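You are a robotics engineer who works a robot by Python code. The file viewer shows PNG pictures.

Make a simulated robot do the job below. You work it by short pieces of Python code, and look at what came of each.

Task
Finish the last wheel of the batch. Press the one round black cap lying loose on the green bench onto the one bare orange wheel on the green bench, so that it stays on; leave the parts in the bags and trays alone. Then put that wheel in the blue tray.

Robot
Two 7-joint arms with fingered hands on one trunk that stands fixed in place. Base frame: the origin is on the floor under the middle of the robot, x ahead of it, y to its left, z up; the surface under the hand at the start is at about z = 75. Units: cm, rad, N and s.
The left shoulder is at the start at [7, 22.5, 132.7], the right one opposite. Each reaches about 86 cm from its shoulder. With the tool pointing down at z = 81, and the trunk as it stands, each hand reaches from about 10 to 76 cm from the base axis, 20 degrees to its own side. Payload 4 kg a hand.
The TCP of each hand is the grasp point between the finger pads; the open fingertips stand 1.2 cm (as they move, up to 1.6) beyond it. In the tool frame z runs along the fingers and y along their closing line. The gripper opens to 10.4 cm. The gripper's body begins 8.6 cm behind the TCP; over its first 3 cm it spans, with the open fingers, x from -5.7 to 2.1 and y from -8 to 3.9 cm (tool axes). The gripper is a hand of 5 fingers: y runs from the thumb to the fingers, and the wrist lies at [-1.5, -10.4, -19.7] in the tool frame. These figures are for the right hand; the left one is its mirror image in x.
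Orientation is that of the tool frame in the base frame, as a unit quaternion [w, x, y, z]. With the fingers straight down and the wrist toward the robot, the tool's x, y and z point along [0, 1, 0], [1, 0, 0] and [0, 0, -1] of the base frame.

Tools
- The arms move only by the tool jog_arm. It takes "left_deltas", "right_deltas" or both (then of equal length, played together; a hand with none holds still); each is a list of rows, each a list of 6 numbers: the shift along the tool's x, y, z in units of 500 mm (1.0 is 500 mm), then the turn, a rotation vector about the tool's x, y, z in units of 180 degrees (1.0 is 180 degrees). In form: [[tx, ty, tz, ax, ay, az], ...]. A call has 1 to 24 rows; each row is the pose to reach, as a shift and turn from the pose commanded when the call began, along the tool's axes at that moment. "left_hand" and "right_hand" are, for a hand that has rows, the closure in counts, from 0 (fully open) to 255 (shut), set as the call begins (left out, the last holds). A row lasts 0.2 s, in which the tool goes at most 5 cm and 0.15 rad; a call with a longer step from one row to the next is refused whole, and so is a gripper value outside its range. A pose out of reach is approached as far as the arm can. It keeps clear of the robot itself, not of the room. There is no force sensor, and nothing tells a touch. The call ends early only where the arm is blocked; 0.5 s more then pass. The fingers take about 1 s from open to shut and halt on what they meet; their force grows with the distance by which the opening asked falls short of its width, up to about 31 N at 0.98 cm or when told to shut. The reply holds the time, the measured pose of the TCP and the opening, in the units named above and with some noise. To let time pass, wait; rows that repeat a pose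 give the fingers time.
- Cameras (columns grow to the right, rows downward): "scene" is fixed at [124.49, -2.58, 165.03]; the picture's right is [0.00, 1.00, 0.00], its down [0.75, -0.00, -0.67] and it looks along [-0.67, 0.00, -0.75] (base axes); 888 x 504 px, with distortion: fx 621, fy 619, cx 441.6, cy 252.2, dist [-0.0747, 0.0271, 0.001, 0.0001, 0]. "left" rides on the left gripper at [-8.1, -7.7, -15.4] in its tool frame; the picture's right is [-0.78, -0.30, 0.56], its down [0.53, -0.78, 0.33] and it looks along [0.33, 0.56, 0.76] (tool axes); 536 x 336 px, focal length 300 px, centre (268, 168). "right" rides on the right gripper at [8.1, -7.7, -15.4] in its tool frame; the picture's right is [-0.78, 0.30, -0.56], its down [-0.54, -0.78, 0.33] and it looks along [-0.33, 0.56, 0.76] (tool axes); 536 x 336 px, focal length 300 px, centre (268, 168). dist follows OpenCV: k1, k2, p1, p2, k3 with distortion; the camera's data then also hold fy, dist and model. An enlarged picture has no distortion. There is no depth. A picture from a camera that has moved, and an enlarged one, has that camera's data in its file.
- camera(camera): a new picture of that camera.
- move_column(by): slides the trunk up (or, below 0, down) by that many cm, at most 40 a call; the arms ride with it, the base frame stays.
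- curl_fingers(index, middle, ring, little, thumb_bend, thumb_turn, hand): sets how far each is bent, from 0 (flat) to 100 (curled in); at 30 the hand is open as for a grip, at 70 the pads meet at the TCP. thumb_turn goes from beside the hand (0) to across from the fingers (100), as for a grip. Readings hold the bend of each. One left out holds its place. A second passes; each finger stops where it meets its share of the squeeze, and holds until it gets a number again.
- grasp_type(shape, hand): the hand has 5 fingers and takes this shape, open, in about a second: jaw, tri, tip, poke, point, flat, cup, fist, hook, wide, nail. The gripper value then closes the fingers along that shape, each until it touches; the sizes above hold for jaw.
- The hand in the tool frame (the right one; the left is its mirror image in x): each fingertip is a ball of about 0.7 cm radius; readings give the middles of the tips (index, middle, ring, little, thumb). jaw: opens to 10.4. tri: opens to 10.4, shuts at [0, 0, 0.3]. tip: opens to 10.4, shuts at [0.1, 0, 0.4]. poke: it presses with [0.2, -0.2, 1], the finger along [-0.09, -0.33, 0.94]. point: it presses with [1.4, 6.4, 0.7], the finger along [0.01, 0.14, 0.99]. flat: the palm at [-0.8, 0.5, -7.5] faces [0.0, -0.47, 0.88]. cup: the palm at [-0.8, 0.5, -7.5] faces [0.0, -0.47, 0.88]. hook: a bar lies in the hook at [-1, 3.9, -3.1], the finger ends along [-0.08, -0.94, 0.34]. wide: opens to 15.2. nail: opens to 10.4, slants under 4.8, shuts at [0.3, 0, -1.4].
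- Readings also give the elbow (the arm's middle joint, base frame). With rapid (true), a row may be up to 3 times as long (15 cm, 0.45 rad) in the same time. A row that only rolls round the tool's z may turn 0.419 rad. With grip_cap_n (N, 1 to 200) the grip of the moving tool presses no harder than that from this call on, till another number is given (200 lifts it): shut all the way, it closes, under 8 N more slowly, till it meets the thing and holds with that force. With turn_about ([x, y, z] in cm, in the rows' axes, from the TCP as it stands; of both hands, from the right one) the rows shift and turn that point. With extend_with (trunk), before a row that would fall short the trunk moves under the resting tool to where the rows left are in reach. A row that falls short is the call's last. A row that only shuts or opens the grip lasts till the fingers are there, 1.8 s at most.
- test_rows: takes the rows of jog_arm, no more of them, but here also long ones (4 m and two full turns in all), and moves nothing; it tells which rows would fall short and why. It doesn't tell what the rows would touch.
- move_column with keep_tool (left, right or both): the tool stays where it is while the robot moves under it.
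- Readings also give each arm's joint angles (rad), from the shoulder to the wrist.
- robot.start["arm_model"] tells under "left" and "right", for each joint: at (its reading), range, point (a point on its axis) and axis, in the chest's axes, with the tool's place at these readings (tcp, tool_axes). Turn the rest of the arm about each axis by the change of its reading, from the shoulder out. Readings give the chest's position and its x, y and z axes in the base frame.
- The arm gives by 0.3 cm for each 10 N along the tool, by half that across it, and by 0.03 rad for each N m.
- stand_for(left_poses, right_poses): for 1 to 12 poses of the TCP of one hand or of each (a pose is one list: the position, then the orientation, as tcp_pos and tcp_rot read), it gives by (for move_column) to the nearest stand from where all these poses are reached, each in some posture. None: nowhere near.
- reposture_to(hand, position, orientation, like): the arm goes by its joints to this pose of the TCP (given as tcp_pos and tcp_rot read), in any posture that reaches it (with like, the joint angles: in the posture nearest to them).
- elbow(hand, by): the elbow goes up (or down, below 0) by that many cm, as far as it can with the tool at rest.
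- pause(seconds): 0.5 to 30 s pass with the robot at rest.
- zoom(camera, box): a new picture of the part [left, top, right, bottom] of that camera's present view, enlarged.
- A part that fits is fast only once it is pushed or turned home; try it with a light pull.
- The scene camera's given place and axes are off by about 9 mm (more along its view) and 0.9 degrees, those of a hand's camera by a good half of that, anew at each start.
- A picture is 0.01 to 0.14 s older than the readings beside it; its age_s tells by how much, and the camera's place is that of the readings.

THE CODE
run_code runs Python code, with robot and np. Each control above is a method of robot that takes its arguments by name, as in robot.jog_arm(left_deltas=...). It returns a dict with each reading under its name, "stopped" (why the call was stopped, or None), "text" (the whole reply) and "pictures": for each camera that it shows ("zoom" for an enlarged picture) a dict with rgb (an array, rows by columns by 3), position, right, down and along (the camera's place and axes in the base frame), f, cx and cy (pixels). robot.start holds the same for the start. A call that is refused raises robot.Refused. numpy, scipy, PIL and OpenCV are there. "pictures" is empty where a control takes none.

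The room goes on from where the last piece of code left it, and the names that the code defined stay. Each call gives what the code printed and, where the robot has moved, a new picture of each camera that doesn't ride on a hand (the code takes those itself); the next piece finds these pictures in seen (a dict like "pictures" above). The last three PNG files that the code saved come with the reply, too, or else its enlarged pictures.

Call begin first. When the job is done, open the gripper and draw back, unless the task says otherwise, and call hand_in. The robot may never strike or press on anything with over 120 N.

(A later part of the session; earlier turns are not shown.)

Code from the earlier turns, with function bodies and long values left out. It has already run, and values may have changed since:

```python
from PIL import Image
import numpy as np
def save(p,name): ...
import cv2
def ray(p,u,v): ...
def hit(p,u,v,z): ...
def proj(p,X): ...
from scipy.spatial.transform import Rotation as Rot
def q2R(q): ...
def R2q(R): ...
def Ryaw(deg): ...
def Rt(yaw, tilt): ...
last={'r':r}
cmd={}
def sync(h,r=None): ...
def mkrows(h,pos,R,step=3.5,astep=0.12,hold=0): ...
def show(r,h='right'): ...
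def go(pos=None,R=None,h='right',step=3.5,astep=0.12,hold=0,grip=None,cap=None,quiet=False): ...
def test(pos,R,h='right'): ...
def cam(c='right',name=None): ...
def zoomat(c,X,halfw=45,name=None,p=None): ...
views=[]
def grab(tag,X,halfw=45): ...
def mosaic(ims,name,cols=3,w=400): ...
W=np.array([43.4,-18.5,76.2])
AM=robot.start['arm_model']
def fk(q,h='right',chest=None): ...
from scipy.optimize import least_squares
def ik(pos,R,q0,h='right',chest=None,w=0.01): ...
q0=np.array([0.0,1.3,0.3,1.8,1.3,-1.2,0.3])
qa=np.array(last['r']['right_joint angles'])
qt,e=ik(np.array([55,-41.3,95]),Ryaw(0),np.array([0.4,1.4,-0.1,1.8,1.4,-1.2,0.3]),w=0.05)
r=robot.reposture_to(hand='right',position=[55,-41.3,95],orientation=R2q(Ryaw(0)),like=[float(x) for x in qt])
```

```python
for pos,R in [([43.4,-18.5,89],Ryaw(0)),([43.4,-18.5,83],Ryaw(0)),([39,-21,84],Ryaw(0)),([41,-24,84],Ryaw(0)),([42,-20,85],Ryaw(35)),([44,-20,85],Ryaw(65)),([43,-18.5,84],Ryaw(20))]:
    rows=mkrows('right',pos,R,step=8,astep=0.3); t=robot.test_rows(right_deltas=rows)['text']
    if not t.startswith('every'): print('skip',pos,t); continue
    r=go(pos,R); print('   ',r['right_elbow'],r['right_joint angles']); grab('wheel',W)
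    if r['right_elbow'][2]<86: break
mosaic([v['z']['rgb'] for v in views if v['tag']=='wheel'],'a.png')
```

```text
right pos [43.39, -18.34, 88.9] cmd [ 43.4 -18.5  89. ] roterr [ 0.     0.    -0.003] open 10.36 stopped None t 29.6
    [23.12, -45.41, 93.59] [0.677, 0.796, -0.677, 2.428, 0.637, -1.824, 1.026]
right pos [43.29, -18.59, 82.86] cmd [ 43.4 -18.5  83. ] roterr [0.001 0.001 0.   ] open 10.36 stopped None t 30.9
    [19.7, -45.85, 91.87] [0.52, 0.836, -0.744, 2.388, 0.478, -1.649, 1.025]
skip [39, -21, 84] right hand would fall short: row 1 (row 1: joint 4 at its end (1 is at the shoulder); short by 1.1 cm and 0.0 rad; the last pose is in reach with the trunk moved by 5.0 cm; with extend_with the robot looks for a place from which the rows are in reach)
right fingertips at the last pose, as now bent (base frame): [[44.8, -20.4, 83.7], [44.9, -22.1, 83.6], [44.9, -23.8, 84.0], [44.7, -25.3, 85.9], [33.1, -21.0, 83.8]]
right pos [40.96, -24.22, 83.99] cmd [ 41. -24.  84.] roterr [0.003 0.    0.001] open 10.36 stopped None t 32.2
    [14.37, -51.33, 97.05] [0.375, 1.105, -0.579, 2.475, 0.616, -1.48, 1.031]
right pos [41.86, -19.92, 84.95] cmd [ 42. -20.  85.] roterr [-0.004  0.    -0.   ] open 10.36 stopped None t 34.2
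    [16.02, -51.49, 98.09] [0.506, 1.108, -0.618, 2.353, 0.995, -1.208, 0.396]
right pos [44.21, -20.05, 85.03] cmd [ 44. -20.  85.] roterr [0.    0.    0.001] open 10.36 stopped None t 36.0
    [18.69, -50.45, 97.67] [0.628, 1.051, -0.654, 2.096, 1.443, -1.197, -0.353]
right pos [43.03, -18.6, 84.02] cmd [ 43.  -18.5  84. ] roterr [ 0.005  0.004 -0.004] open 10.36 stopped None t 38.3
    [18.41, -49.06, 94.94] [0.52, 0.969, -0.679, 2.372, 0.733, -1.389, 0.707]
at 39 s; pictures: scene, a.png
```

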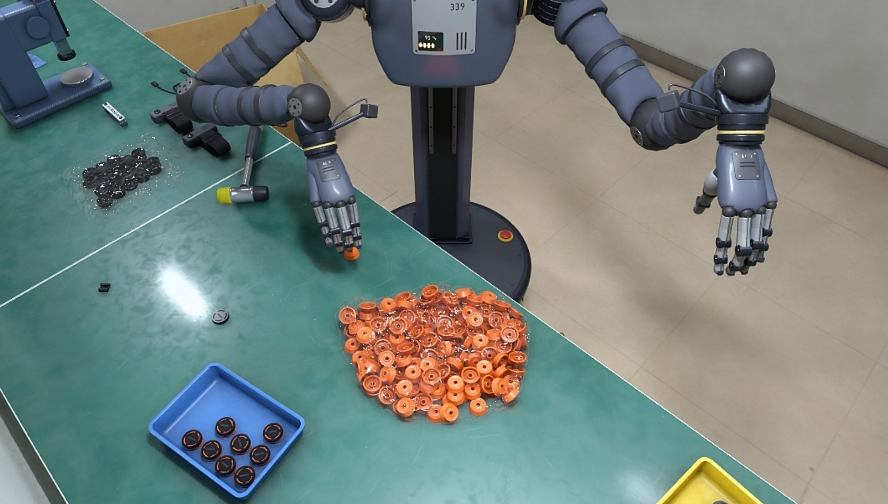

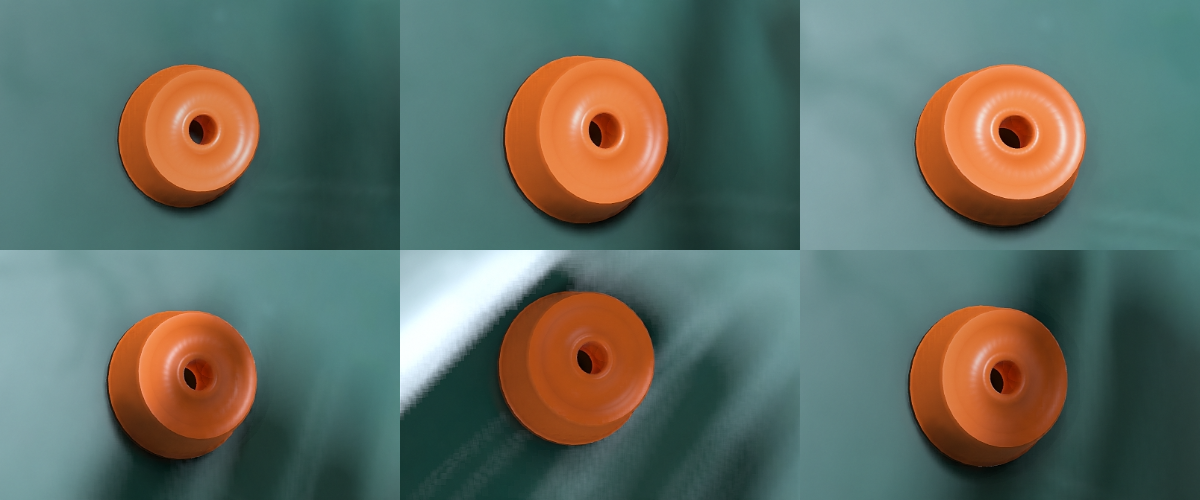

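```python
from scipy.spatial import ConvexHull
def biggest(m):
    n,l,st,c=cv2.connectedComponentsWithStats(m.astype(np.uint8))
    i=1+np.argmax(st[1:,4]); return l==i
def contour(m,n=60):
    cs,_=cv2.findContours(m.astype(np.uint8),cv2.RETR_EXTERNAL,cv2.CHAIN_APPROX_NONE)
    c=max(cs,key=len)[:,0,:].astype(float); return c[np.linspace(0,len(c)-1,n).astype(int)]
def mask_w(im):
    im=cv2.GaussianBlur(np.asarray(im).astype(np.float32),(0,0),1); return biggest((im[...,0]-im[...,1])>25)
def mask_c(im):
    im=cv2.GaussianBlur(np.asarray(im).astype(np.float32),(0,0),1)
    m=((im[...,1]-im[...,0])<14)&(im[...,1]<90)&(im[...,2]>=im[...,1]-2)
    m=cv2.morphologyEx(m.astype(np.uint8),cv2.MORPH_OPEN,np.ones((3,3)))
    return biggest(m)
def barc(im,m):
    g=cv2.GaussianBlur(np.asarray(im).astype(np.float32).mean(2),(0,0),1)
    hull=np.zeros(m.shape,np.uint8); cv2.fillConvexPoly(hull,cv2.convexHull(np.argwhere(m)[:,::-1].astype(np.int32)),1)
    dt=cv2.distanceTransform(hull,cv2.DIST_L2,5); inner=dt>dt.max()*0.38
    bg=np.median(g[inner]); hi=np.percentile(g[inner],93)
    b=biggest((g>(bg+hi)/2)&inner); return np.argwhere(b).mean(0)[::-1],b
ims=[]
for v in views:
    im=np.asarray(v['z']['rgb']).astype(np.uint8).copy()
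    m=mask_w(im) if v['tag']=='wheel' else mask_c(im)
    v['ct']=contour(m)
    if v['tag']=='cap':
        v['bar'],b=barc(im,m); im[b]=(255,255,0)
    for u in v['ct']: cv2.circle(im,tuple(int(x) for x in u),2,(255,0,255),-1)
    ims.append(im)
mosaic(ims,'a.png',cols=4,w=330)
th=np.linspace(0,2*np.pi,72,endpoint=False)
def circ(c,r,n=None):
    a=np.array([1.,0,0]);b=np.array([0,1.,0])
    if n is not None:
        n=n/np.linalg.norm(n); a=np.cross([0,1,0],n); a/=np.linalg.norm(a); b=np.cross(n,a)
    return np.array(c)+r*(np.outer(np.cos(th),a)+np.outer(np.sin(th),b))
def corr(p,x):
    A=np.array([p['right'],p['down'],p['along']],float).T
    A2=A@Rot.from_rotvec(x[3:6]).as_matrix()
    q=dict(p); q['position']=np.array(p['position'])+A@x[:3]; q['right'],q['down'],q['along']=A2.T
    return q
def sd(pts,ct):
    E=ConvexHull(pts).equations
    return (ct@E[:,:2].T+E[:,2]).max(1)
def res(x):
    cx=x[:6]; zt=x[6]; cxy=x[7:9]; cr,ch=x[9:11]; wxy=x[11:13]; wr0,wr1,wh=x[13:16]
    out=[cx[:3]/0.4,cx[3:]/0.007]
    for i,v in enumerate(views):
        e=x[16+3*i:19+3*i]; p=corr(v['z'],cx); p['position']=p['position']+e; out.append(e/0.09)
        if v['tag']=='cap':
            pts=proj(p,np.vstack([circ([*cxy,zt],cr),circ([*cxy,zt+ch],cr)]))
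            out.append((proj(p,[*cxy,zt+ch])-v['bar']-0.5)/1.0)
        else: pts=proj(p,np.vstack([circ([*wxy,zt],wr0),circ([*wxy,zt+wh],wr1)]))
        out.append(sd(pts,v['ct']+0.5)/3)
    return np.concatenate(out)
x0=np.r_[np.zeros(6),75,58.4,-41.2,1.5,0.6,43.4,-18.5,1.5,1.25,1.2,np.zeros(3*len(views))]
s=least_squares(res,x0,loss='soft_l1',x_scale='jac'); x=s.x
cov=np.linalg.inv(s.jac.T@s.jac)
print(np.round(x[:16],3)); print(np.round(np.sqrt(np.diag(cov))[:16],3)); print(np.round(x[16:].reshape(-1,3),2))
```

```text
[-3.9900e-01  1.9100e-01  1.7200e-01 -5.0000e-03 -2.0000e-03 -7.0000e-03
  7.5035e+01  5.8006e+01 -4.0979e+01  1.4690e+00  4.5700e-01  4.2986e+01
 -1.8548e+01  1.5060e+00  1.3060e+00  8.7100e-01]
[0.204 0.173 0.252 0.006 0.005 0.006 0.268 0.063 0.061 0.013 0.021 0.072
 0.072 0.014 0.021 0.044]
[[ 0.02  0.08 -0.01]
 [-0.02  0.01 -0.  ]
 [-0.01 -0.02 -0.05]
 [-0.02 -0.05 -0.  ]
 [ 0.03  0.07  0.05]
 [-0.01 -0.02 -0.05]
 [ 0.   -0.03  0.03]
 [-0.03  0.09  0.06]
 [ 0.05 -0.13 -0.02]
 [ 0.02 -0.04  0.05]
 [-0.01 -0.07  0.01]
 [-0.03  0.14 -0.01]
 [ 0.02  0.04 -0.  ]
 [ 0.05 -0.06 -0.02]
 [-0.06  0.04 -0.02]]
at 39 s; pictures: a.png
```

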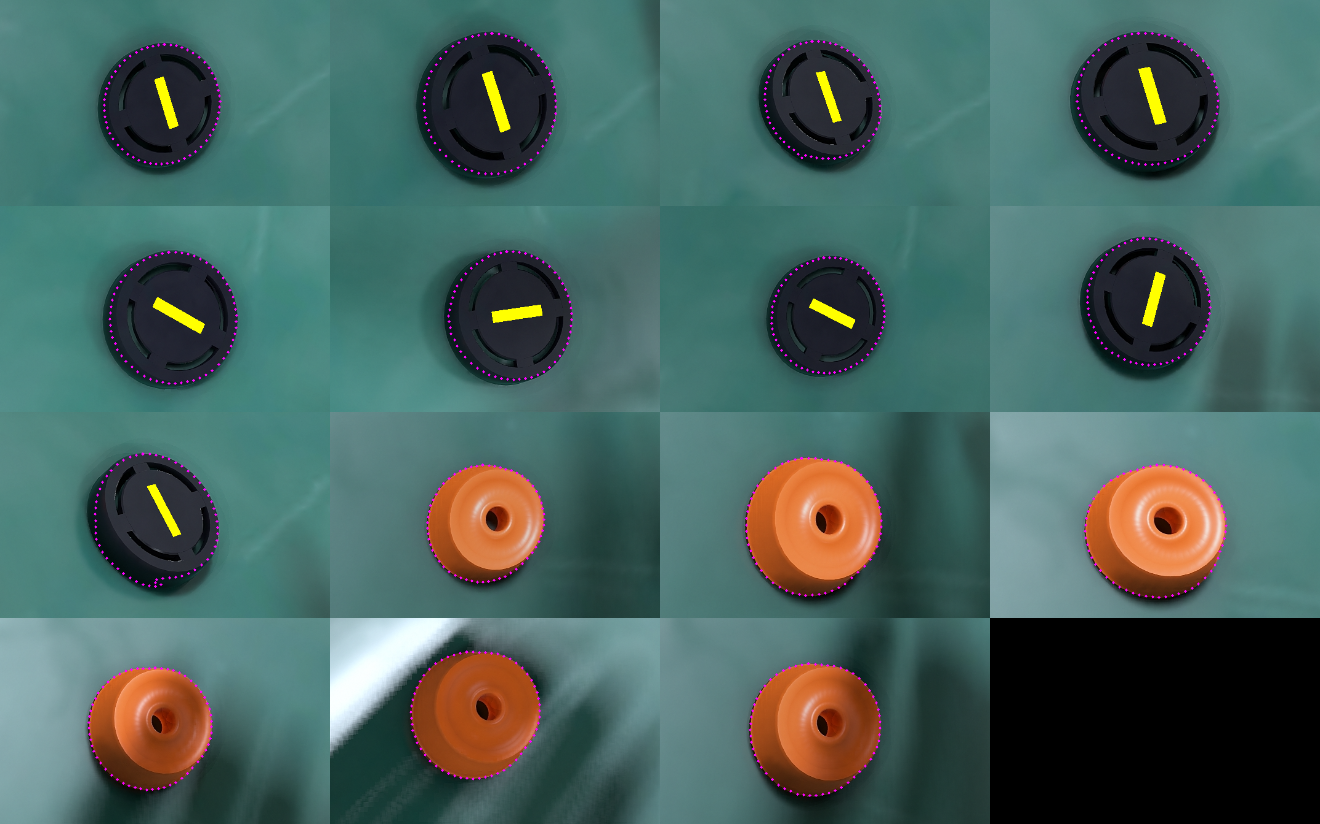

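```python
def mask_c(im):
    im=cv2.GaussianBlur(np.asarray(im).astype(np.float32),(0,0),1)
    m=((im[...,1]-im[...,0])<26)&(im[...,1]<70)
    m=cv2.morphologyEx(m.astype(np.uint8),cv2.MORPH_OPEN,np.ones((3,3)))
    return biggest(m)
for v in views:
    if v['tag']=='cap': v['ct']=contour(mask_c(v['z']['rgb']))
s=least_squares(res,x0,loss='soft_l1',x_scale='jac'); x=s.x
print(np.round(x[:16],3))
def draw(im,p,pts,col=(255,0,255),k=1):
    for u in proj(p,pts): cv2.circle(im,(int(u[0]*k),int(u[1]*k)),1,col,-1)
ims=[]
for i,v in enumerate(views):
    if i not in (1,3,4,8,10,11): continue
    im=np.asarray(v['z']['rgb']).astype(np.float32); im=(255*(im/255)**0.6).astype(np.uint8).copy()
    p=corr(v['z'],x[:6]); p['position']=p['position']+x[16+3*i:19+3*i]
    if v['tag']=='cap': pts=np.vstack([circ([*x[7:9],x[6]],x[9]),circ([*x[7:9],x[6]+x[10]],x[9])])
    else: pts=np.vstack([circ([*x[11:13],x[6]],x[13]),circ([*x[11:13],x[6]+x[15]],x[14])])
    draw(im,p,pts); ims.append(im)
mosaic(ims,'a.png',cols=3,w=536)
```

```text
[-7.5500e-01  1.5800e-01  1.4900e-01 -7.0000e-03  1.4000e-02 -1.0000e-02
  7.4970e+01  5.7913e+01 -4.1062e+01  1.5180e+00  5.6400e-01  4.3031e+01
 -1.8639e+01  1.5090e+00  1.3040e+00  8.8600e-01]
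at 39 s; pictures: a.png
```

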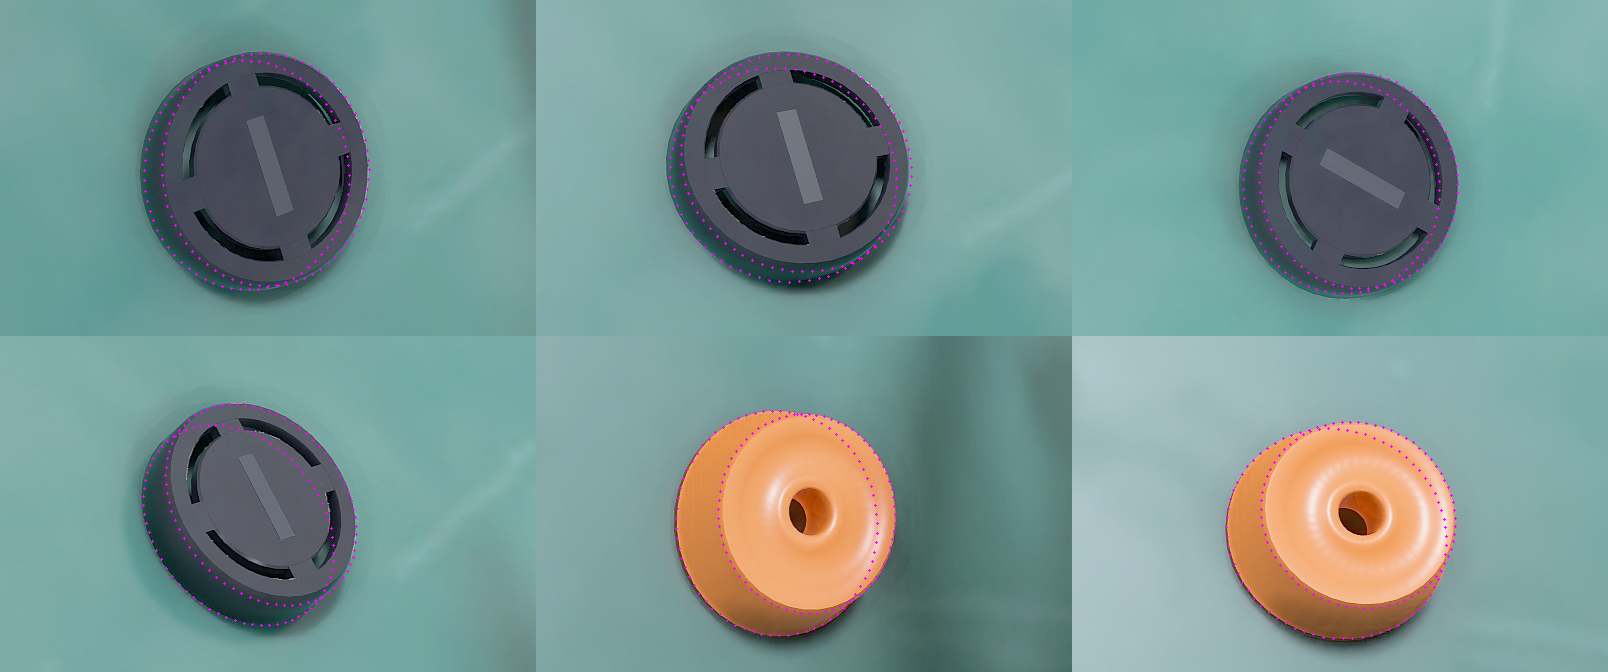

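```python
from scipy.ndimage import map_coordinates
def edges(im,p,c,r,sel=None,span=7,sign=0,chan=None):
    g=np.asarray(im).astype(np.float32)
    g=cv2.GaussianBlur(g,(0,0),1.0)
    P=proj(p,circ(c,r)); cc=proj(p,c); out=[]
    for k,u in enumerate(P):
        n=(u-cc)/np.linalg.norm(u-cc); t=np.arange(-span,span+.01,0.25)
        xy=u+np.outer(t,n)
        prof=np.stack([map_coordinates(g[...,j],[xy[:,1]-.5,xy[:,0]-.5],order=1) for j in range(3)],1)
        d=np.linalg.norm(prof[4:]-prof[:-4],axis=1); j=np.argmax(d)
        out.append(np.r_[xy[j+2],d[j]])
    return np.array(out)
for i,v in enumerate(views):
    p=corr(v['z'],x[:6]); p['position']=p['position']+x[16+3*i:19+3*i]
    if v['tag']=='wheel':
        e=edges(v['z']['rgb'],p,np.r_[x[11:13],x[6]+x[15]+0.08],1.27,span=6); v['top']=e[e[:,2]>3,:2]
def res2(x):
    cx=x[:6]; zt=x[6]; cxy=x[7:9]; cr,ch=x[9:11]; wxy=x[11:13]; wr0,wr1,wh=x[13:16]
    out=[cx[:3]/0.35,cx[3:]/0.006,[(cr-1.5)*10,(zt-75)/0.5]]
    for i,v in enumerate(views):
        e=x[16+3*i:19+3*i]; p=corr(v['z'],cx); p['position']=p['position']+e; out.append(e/0.08)
        if v['tag']=='cap':
            out.append((proj(p,[*cxy,zt+ch])-v['bar']-0.5)/0.5)
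        else:
            pts=proj(p,np.vstack([circ([*wxy,zt],wr0),circ([*wxy,zt+wh],wr1)]))
            out.append(sd(pts,v['ct']+0.5)/6); out.append(sd(pts[72:],v['top'])/6)
    return np.concatenate(out)
s=least_squares(res2,x0,x_scale='jac'); x=s.x
np.set_printoptions(suppress=True,precision=3,linewidth=150)
print(x[:16]); print(np.sqrt(np.diag(np.linalg.inv(s.jac.T@s.jac)))[:16]); print(x[16:].reshape(-1,3).std(0))
ims=[]
for i,v in enumerate(views):
    if i not in (1,3,4,8,10,11): continue
    im=np.asarray(v['z']['rgb']).astype(np.float32); im=(255*(im/255)**0.6).astype(np.uint8).copy()
    p=corr(v['z'],x[:6]); p['position']=p['position']+x[16+3*i:19+3*i]
    if v['tag']=='cap': pts=np.vstack([circ([*x[7:9],x[6]+x[10]-0.7],1.5)[::2],circ([*x[7:9],x[6]+x[10]],1.45)[::2]])
    else: pts=np.vstack([circ([*x[11:13],x[6]],x[13]),circ([*x[11:13],x[6]+x[15]],x[14])])[::2]
    draw(im,p,pts); ims.append(im)
mosaic(ims,'a.png',cols=3,w=536)
```

```text
[ -0.342   0.227   0.009  -0.001   0.     -0.006  75.155  58.013 -40.984   1.5     0.487  43.004 -18.557   1.511   1.273   0.958]
[0.159 0.138 0.194 0.005 0.005 0.004 0.248 0.051 0.049 0.1   0.179 0.074 0.057 0.015 0.012 0.031]
[0.028 0.062 0.024]
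at 39 s; pictures: a.png
```

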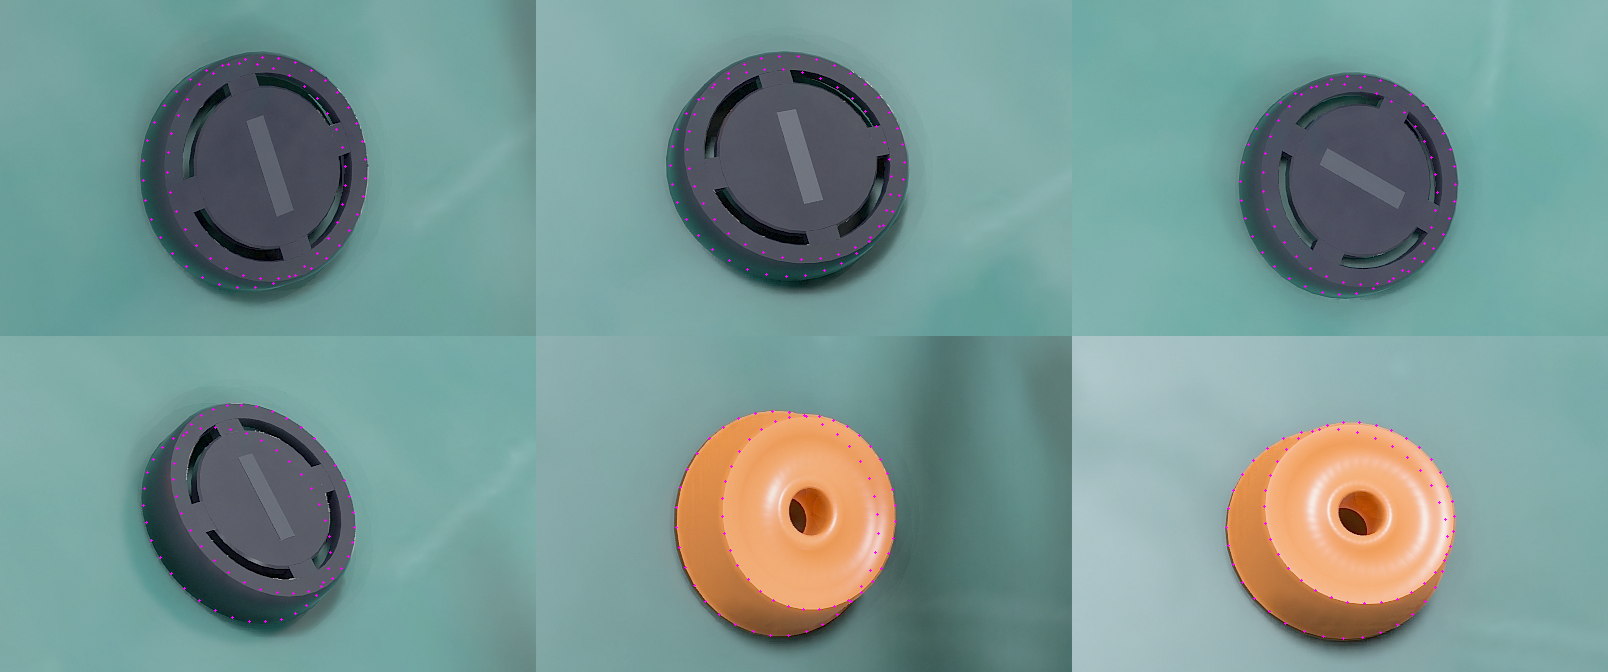

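```python
CX=x[:6].copy()
C=np.array([58.01,-40.98,75.68]); W=np.array([43.0,-18.56,76.1])
go([58,-41,86],Ryaw(0))
ims=[];ims2=[]
for sh in ['tip','nail','tri']:
    r=robot.grasp_type(shape=sh,hand='right'); print(sh,r['right_opening'],r['right_fingertips'])
    for g in [150,180,200]:
        r=go(grip=g,quiet=True); print('  ',g,r['right_opening'],r['right_fingertips'],r['right_bend'])
        if g==180:
            ims.append(zoomat('right',[58,-41,86],120)['rgb']); ims2.append(zoomat('scene',[59.5,-42,88],60)['rgb'])
mosaic(ims,'a.png',3,536); mosaic(ims2,'b.png',3,536)
```

```text
right pos [57.99, -41.07, 85.99] cmd [ 58. -41.  86.] roterr [0.    0.    0.006] open 10.36 stopped None t 40.9
tip 9.76 [[0.04, 5.84, 0.26], [-0.93, -0.35, -4.2], [-2.48, -0.65, -5.17], [-3.59, -0.98, -5.71], [0.02, -5.97, 0.2]]
   150 4.25 [[-0.01, 2.85, 0.38], [-0.88, -0.48, -4.67], [-2.52, -0.69, -5.57], [-3.66, -0.74, -6.17], [-0.02, -2.88, 0.24]] [53.0, 93.0, 95.0, 96.0, 54.0, 100.0]
   180 2.58 [[0.01, 1.99, 0.37], [-0.88, -0.48, -4.67], [-2.51, -0.76, -5.6], [-3.53, -0.87, -6.2], [0.0, -2.13, 0.26]] [59.0, 93.0, 95.0, 97.0, 59.0, 100.0]
   200 2.37 [[0.13, 1.62, 0.28], [-0.88, -0.48, -4.67], [-2.53, -0.65, -5.54], [-3.53, -0.87, -6.2], [0.07, -1.63, 0.17]] [64.0, 93.0, 95.0, 96.0, 61.0, 100.0]
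nail 9.85 [[0.05, 5.84, 0.33], [-0.88, -0.48, -4.67], [-2.53, -0.65, -5.54], [-3.53, -0.87, -6.2], [-0.05, -5.91, 0.2]]
   150 4.17 [[0.14, 2.79, -1.32], [-0.88, -0.48, -4.67], [-2.5, -0.68, -5.59], [-3.72, -0.82, -6.16], [0.09, -2.85, -1.43]] [64.0, 93.0, 95.0, 96.0, 41.0, 100.0]
   180 3.01 [[0.21, 2.15, -1.38], [-0.86, -0.39, -4.78], [-2.5, -0.68, -5.59], [-3.63, -0.8, -6.19], [0.22, -2.35, -1.53]] [71.0, 94.0, 95.0, 96.0, 50.0, 100.0]
   200 2.08 [[0.26, 1.62, -1.48], [-0.86, -0.39, -4.78], [-2.5, -0.68, -5.59], [-3.56, -0.76, -6.25], [0.28, -1.52, -1.6]] [73.0, 94.0, 96.0, 97.0, 50.0, 100.0]
tri 9.47 [[0.82, 5.82, 0.31], [-0.84, 5.32, 0.45], [-2.48, -0.78, -5.54], [-3.68, -0.77, -6.19], [0.17, -5.88, 0.23]]
   150 4.34 [[0.75, 2.94, 0.35], [-0.86, 2.92, 0.39], [-2.48, -0.78, -5.54], [-3.68, -0.77, -6.19], [-0.08, -2.83, 0.32]] [53.0, 53.0, 95.0, 96.0, 53.0, 100.0]
   180 3.03 [[0.83, 2.29, 0.35], [-0.89, 2.17, 0.39], [-2.48, -0.78, -5.54], [-3.68, -0.77, -6.19], [0.07, -2.34, 0.36]] [59.0, 58.0, 95.0, 96.0, 58.0, 100.0]
   200 2.35 [[0.83, 1.86, 0.35], [-0.85, 1.73, 0.38], [-2.57, -0.56, -5.61], [-3.68, -0.77, -6.19], [0.0, -1.69, 0.29]] [61.0, 63.0, 95.0, 96.0, 61.0, 100.0]
at 55 s; pictures: scene, a.png, b.png
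```

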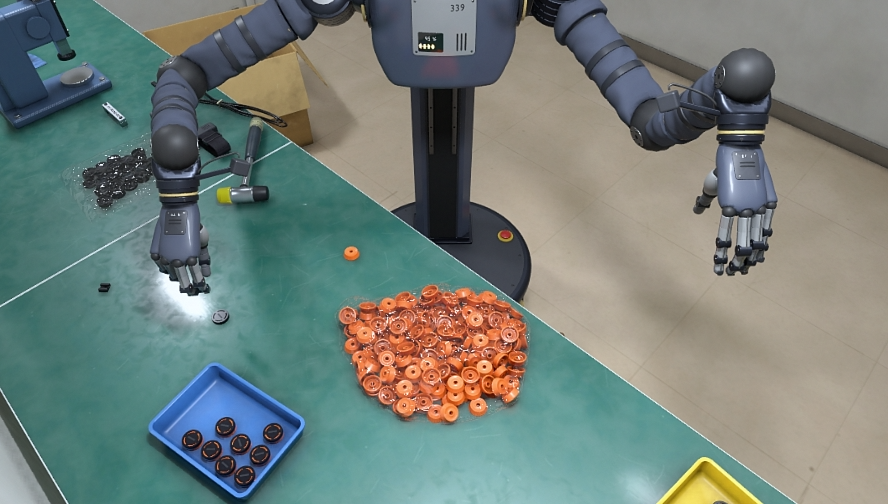

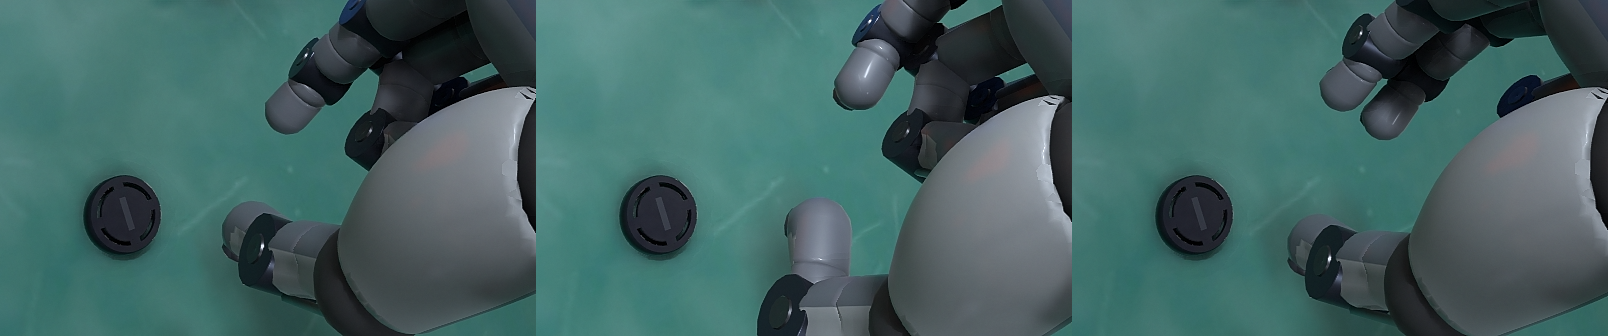

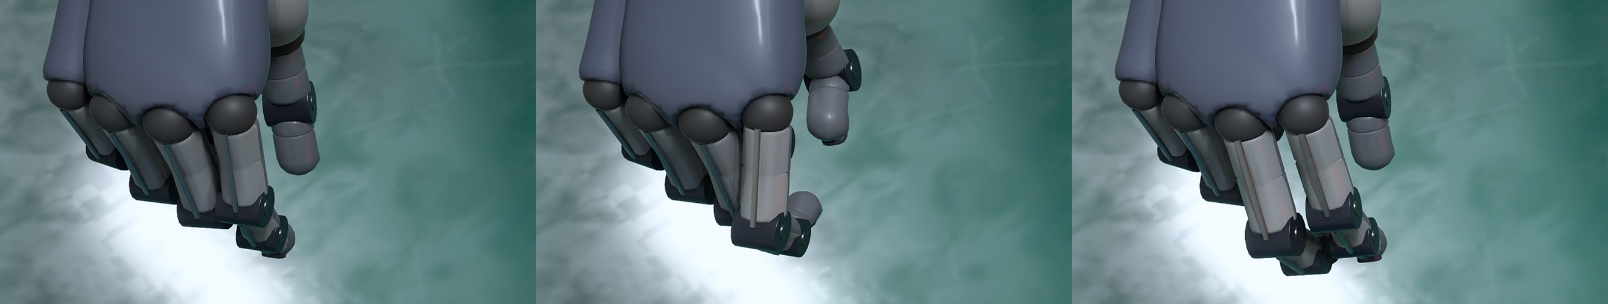

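```python
go(grip=145)
go([57.93,-40.98,80]); r=go([57.93,-40.98,77.6],step=1.5)
def avg(n=4,h='right'):
    P=[];Q=[];F=[]
    for i in range(n):
        r=robot.pause(seconds=0.5); last['r']=r
        P.append(r[h+'_tcp_pos']); Q.append(r[h+'_tcp_rot']); F.append(r[h+'_fingertips'])
    return np.mean(P,0),q2R(np.mean(Q,0)),np.mean(F,0)
P,Rm,F=avg(); print(P,F)
z=zoomat('right',C,80)
def ann(z,circles,name=None,gam=0.7,k=2):
    im=np.asarray(z['rgb']).astype(np.float32); im=(255*(im/255)**gam).astype(np.uint8)
    im=cv2.resize(im,None,fx=k,fy=k,interpolation=cv2.INTER_CUBIC)
    for pts in circles: draw(im,z,pts,k=k)
    if name: Image.fromarray(im).save(name)
    return im
def ball(z,c,r=0.7): return circ(c,r,np.array(c)-z['position'])
zc=corr(z,CX)
ann(zc,[circ(C,1.49)]+[ball(zc,P+Rm@F[i])[::3] for i in (0,1,4)],'a.png')
zoomat('scene',C+[0,0,1],40,'b.png');
```

```text
right pos [57.97, -41.09, 85.97] cmd [ 58. -41.  86.] roterr [-0.003  0.     0.003] open 4.43 stopped None t 55.5
right pos [57.89, -40.92, 79.86] cmd [ 57.93 -40.98  80.  ] roterr [-0.001 -0.001  0.003] open 4.46 stopped None t 56.3
right pos [57.89, -40.93, 77.59] cmd [ 57.93 -40.98  77.6 ] roterr [-0.003  0.     0.003] open 4.46 stopped None t 57.1
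[ 57.885 -40.91   77.608] [[ 0.75  2.94  0.27]
 [-0.84  2.89  0.43]
 [-2.55 -0.7  -5.53]
 [-3.61 -0.8  -6.22]
 [ 0.01 -2.96  0.3 ]]
at 59 s; pictures: scene, a.png, b.png
```

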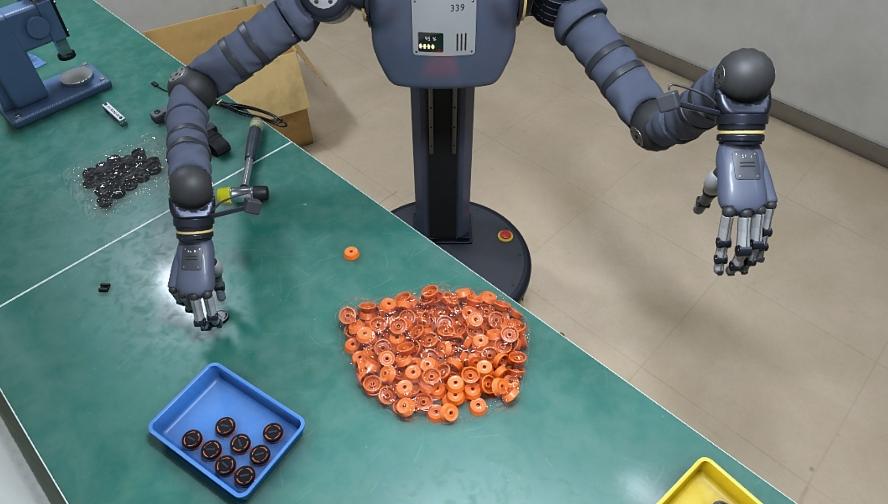

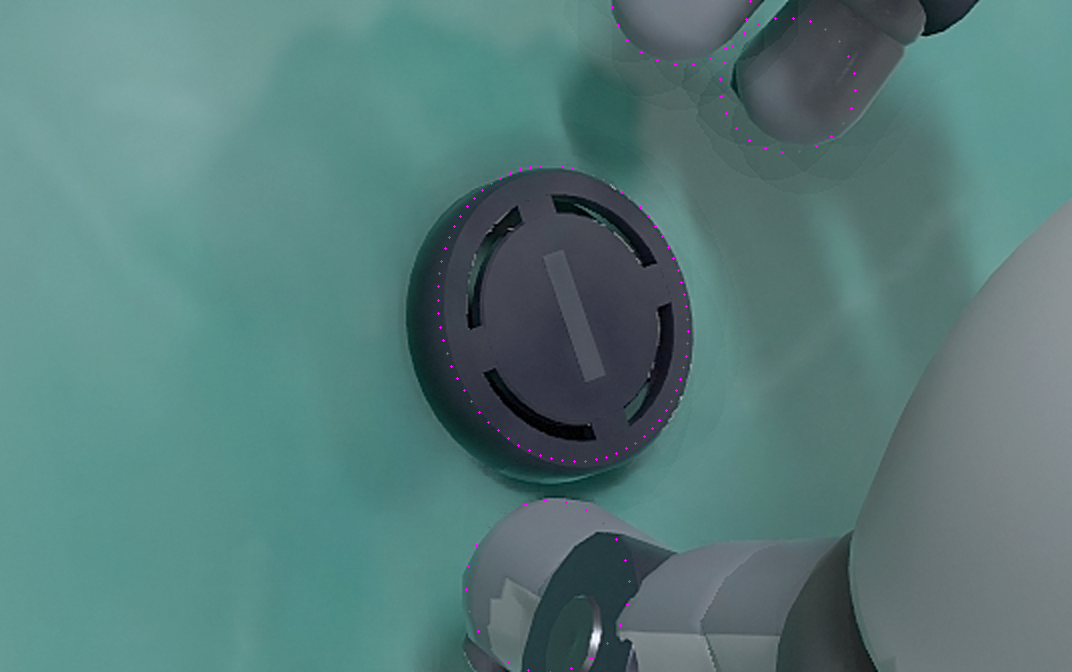

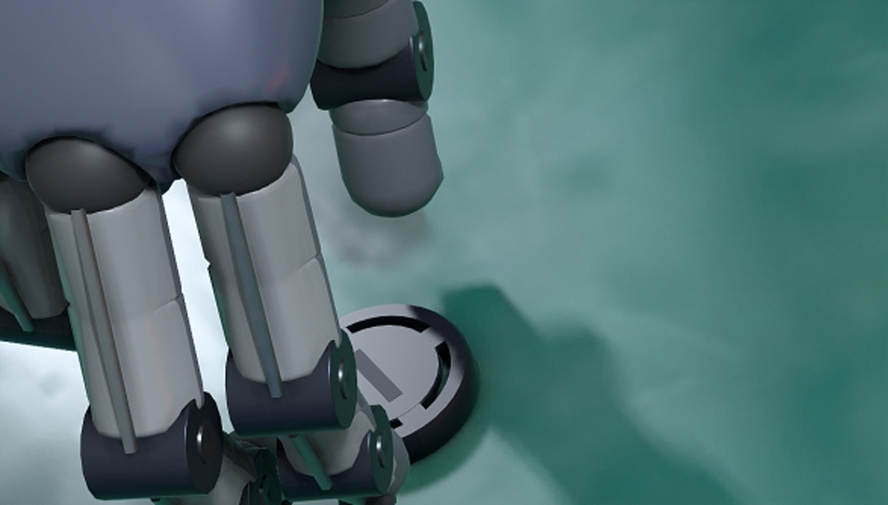

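```python
BOX=[215,175,355,263]
def hz(box=None):
    return robot.zoom(camera='right',box=box or BOX)['pictures']['zoom']
def findbar(z,guess,rad=0.95):
    g=cv2.GaussianBlur(np.asarray(z['rgb']).astype(np.float32).mean(2),(0,0),1)
    c=np.array(guess,float)
    for it in range(3):
        m=np.zeros(g.shape,np.uint8); cv2.fillConvexPoly(m,proj(z,circ(c,rad if it else rad*0.9)).astype(np.int32),1); m=m>0
        bg=np.median(g[m]); hi=np.percentile(g[m],95)
        b=biggest((g>(bg+hi)/2)&m); uv=np.argwhere(b).mean(0)[::-1]+0.5
        c=hit(z,*uv,c[2])
    return uv,c
for zz in [76.8,76.5,76.3,76.15,76.0]:
    r=go([57.95,-41.0,zz],step=0.5,quiet=True)
    P,Rm,F=avg(3); z=corr(hz(),CX); uv,c=findbar(z,C,0.85)
    print(zz,P,'uv',uv,'cap',c,'tips',F[[0,1,4]].ravel())
ann(z,[circ(C,1.49)]+[ball(z,P+Rm@F[i])[::3] for i in (0,1,4)],'a.png');
zoomat('scene',C+[0,0,1],40,'b.png');
```

```text
76.8 [ 58.02  -40.897  76.817] uv [189.139 182.155] cap [ 58.091 -41.136  75.68 ] tips [ 0.75  2.94  0.27 -0.84  2.89  0.43  0.01 -2.96  0.3 ]
76.5 [ 58.01  -40.987  76.48 ] uv [194.845 168.515] cap [ 58.139 -40.889  75.68 ] tips [ 0.75  2.94  0.27 -0.84  2.89  0.43  0.01 -2.96  0.3 ]
76.3 [ 58.01  -41.093  76.337] uv [202.879 176.492] cap [ 57.963 -41.204  75.68 ] tips [ 0.75  2.94  0.27 -0.84  2.89  0.43  0.01 -2.96  0.3 ]
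76.15 [ 57.937 -41.073  76.15 ] uv [209.689 172.057] cap [ 58.101 -41.105  75.68 ] tips [ 0.75   2.94   0.27  -0.84   2.89   0.43  -0.02  -2.953  0.337]
76.0 [ 57.957 -41.027  76.2  ] uv [211.993 171.775] cap [ 58.005 -41.057  75.68 ] tips [ 0.837  2.95   0.403 -0.84   2.89   0.43  -0.033 -3.147  0.293]
at 70 s; pictures: scene, a.png, b.png
```

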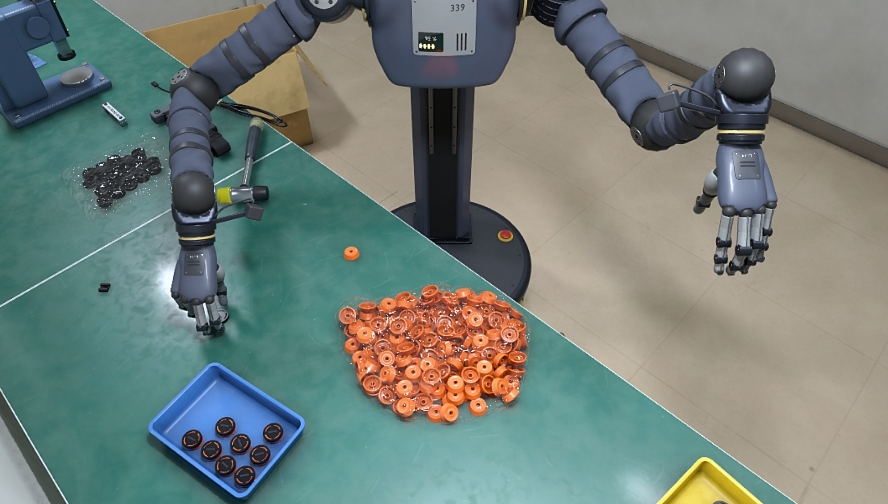

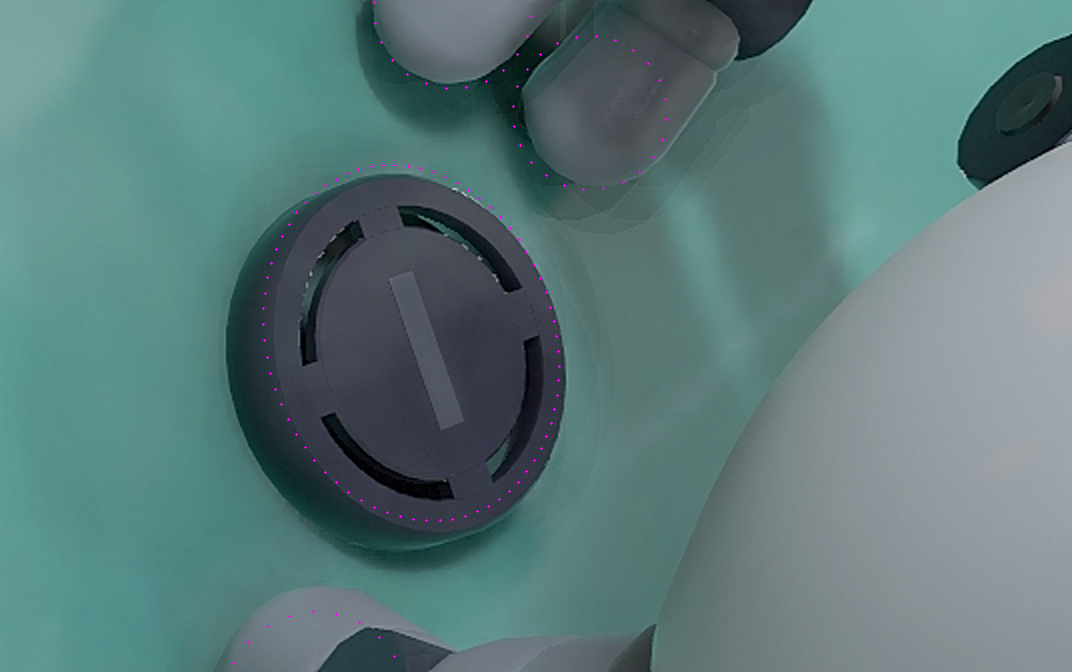

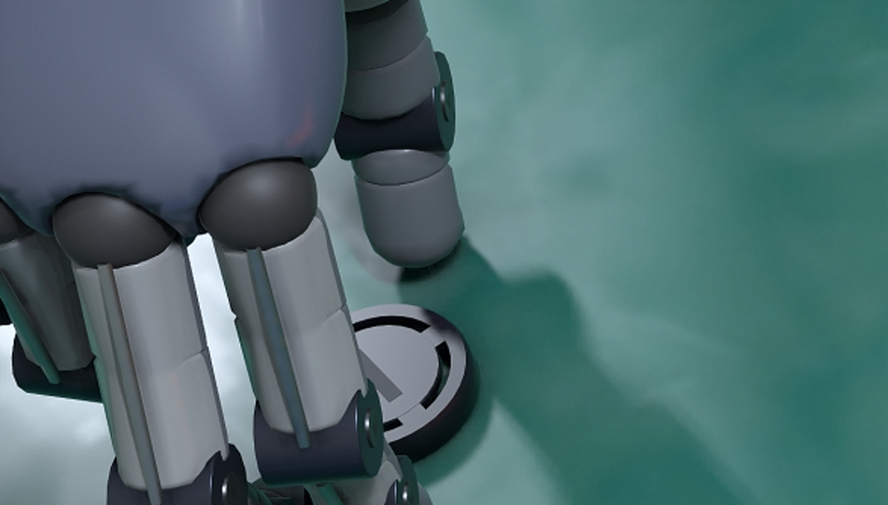

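```python
go([57.95,-41.0,76.14],step=0.5)
r=go(grip=255,cap=6,hold=6)
P,Rm,F=avg(3); print(P,F,last['r']['right_opening'])
z=corr(hz(),CX); uv,c=findbar(z,C,0.85); print(uv,c)
ann(z,[circ(c,1.49)]+[ball(z,P+Rm@F[i])[::3] for i in (0,1,4)],'a.png');
zoomat('scene',C+[0,0,1],40,'b.png');
```

```text
right pos [57.98, -40.99, 76.29] cmd [ 57.95 -41.    76.14] roterr [-0.001 -0.004  0.004] open 4.54 stopped None t 69.8
right pos [57.94, -40.96, 76.25] cmd [ 57.95 -41.    76.14] roterr [-0.003  0.     0.003] open 2.17 stopped None t 71.8
[ 57.95 -40.96  76.26] [[ 0.86   1.67   0.41 ]
 [-0.82   1.65   0.33 ]
 [-2.433 -0.587 -6.34 ]
 [-3.633 -0.547 -6.877]
 [-0.01  -2.09   0.29 ]] 2.16
[206.107 183.395] [ 57.861 -41.028  75.68 ]
at 73 s; pictures: scene, a.png, b.png
```

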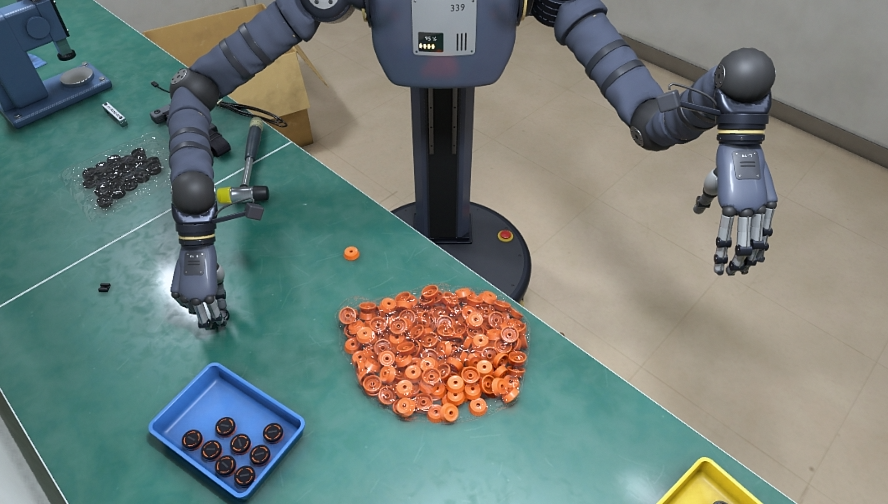

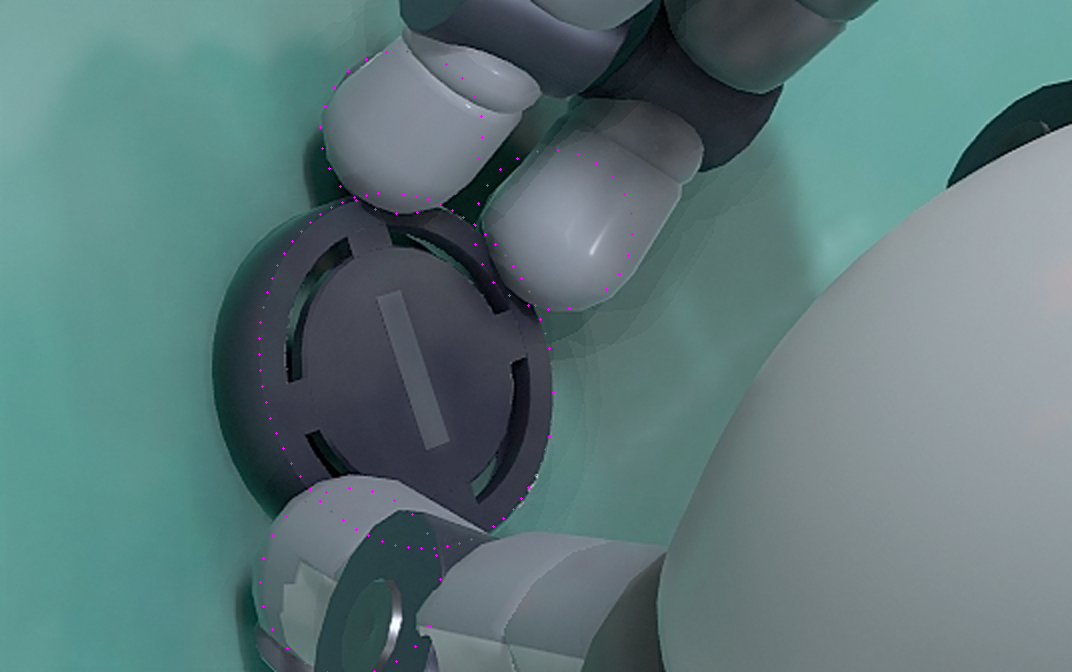

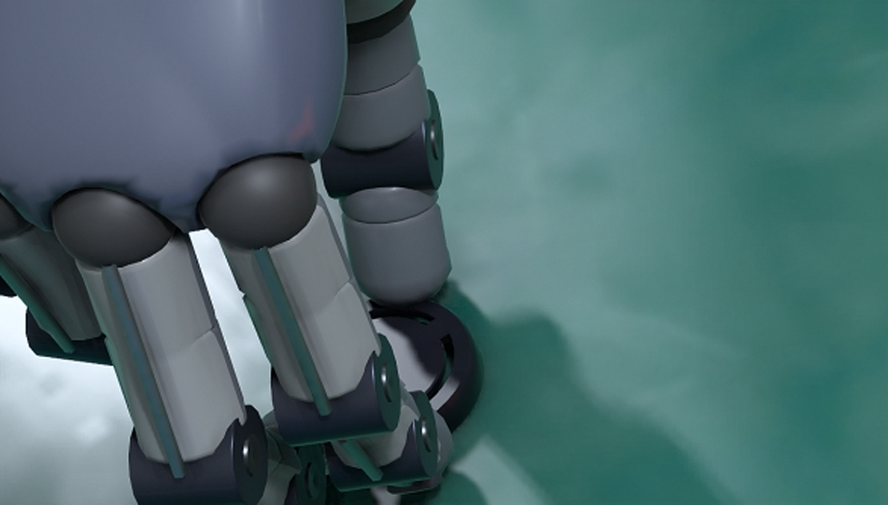

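```python
z_ref=z; uv_ref=uv; P_ref=P; F_ref=F
r=go([57.95,-41.0,77.2],step=0.3)
P,Rm,F=avg(2); print(P,F[[0,1,4]],last['r']['right_opening'])
z=corr(hz(),CX); uv,c=findbar(z,c+[0,0,P[2]-P_ref[2]],0.8); print(uv,c)
ann(z,[],'a.png');
zoomat('scene',C+[0,0,1],40,'b.png');
```

```text
right pos [57.84, -40.95, 77.28] cmd [ 57.95 -41.    77.2 ] roterr [-0.003  0.     0.003] open 1.54 stopped None t 74.6
[ 57.84  -40.945  77.255] [[ 0.9    0.3    0.44 ]
 [-0.87   0.305  0.34 ]
 [ 0.065 -0.595  0.29 ]] 0.0
[165.935 123.476] [ 58.279 -39.916  76.675]
at 76 s; pictures: scene, a.png, b.png
```

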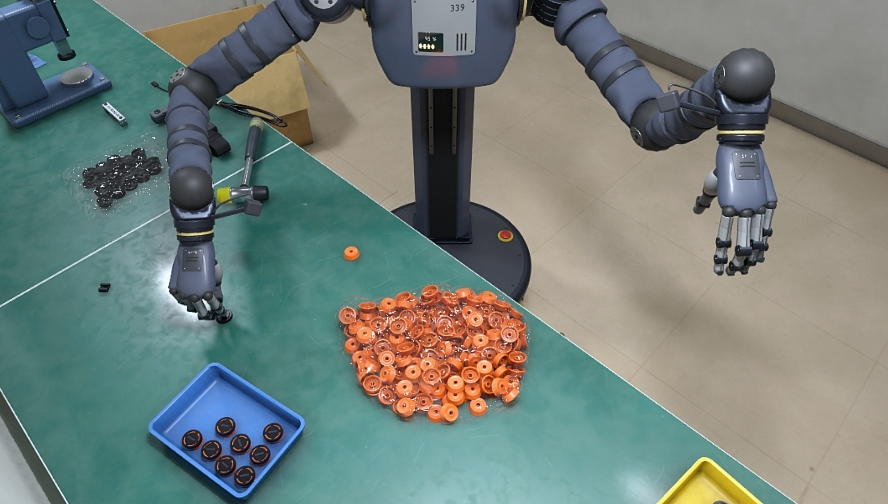

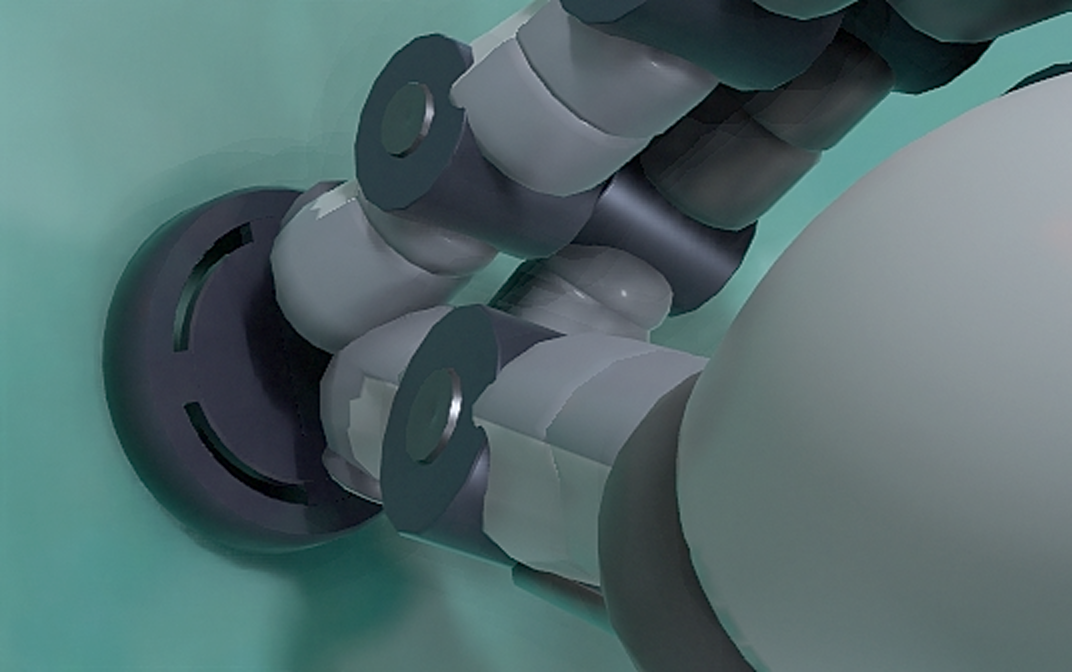

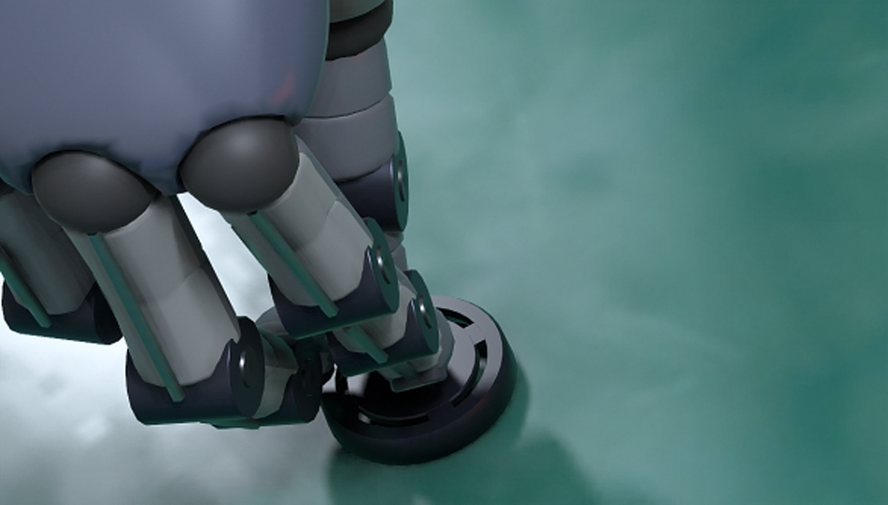

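```python
go([57.95,-41.0,81],step=1.0)
r=robot.grasp_type(shape='nail',hand='right')
r=go(grip=150,cap=5,hold=3)
P,Rm,F=avg(3); print(P,F,last['r']['right_opening'])
z=corr(zoomat('right',C,45),CX); uv,c=findbar(z,C+[0,0.3,0],0.85); print(uv,c)
ann(z,[circ(c,1.49)],'a.png');
z=corr(hz([210,100,420,290]),CX)
ann(z,[ball(z,P+Rm@F[i])[::3] for i in (0,4)],'b.png');
zoomat('scene',P+[0,0,0],40,'c.png');
```

```text
right pos [57.87, -41.17, 81.04] cmd [ 57.95 -41.    81.  ] roterr [-0.004 -0.001  0.003] open 0.0 stopped None t 77.1
right pos [57.89, -41.16, 80.99] cmd [ 57.95 -41.    81.  ] roterr [-0.003  0.     0.003] open 4.25 stopped None t 80.8
[ 57.89 -41.16  80.99] [[ 0.13  2.79 -1.31]
 [-0.83 -0.45 -4.73]
 [-2.47 -0.67 -5.37]
 [-3.65 -0.76 -6.21]
 [ 0.08 -2.79 -1.46]] 4.25
[255.729 136.957] [ 57.874 -40.468  75.68 ]
at 82 s; pictures: scene, a.png, b.png, c.png
```

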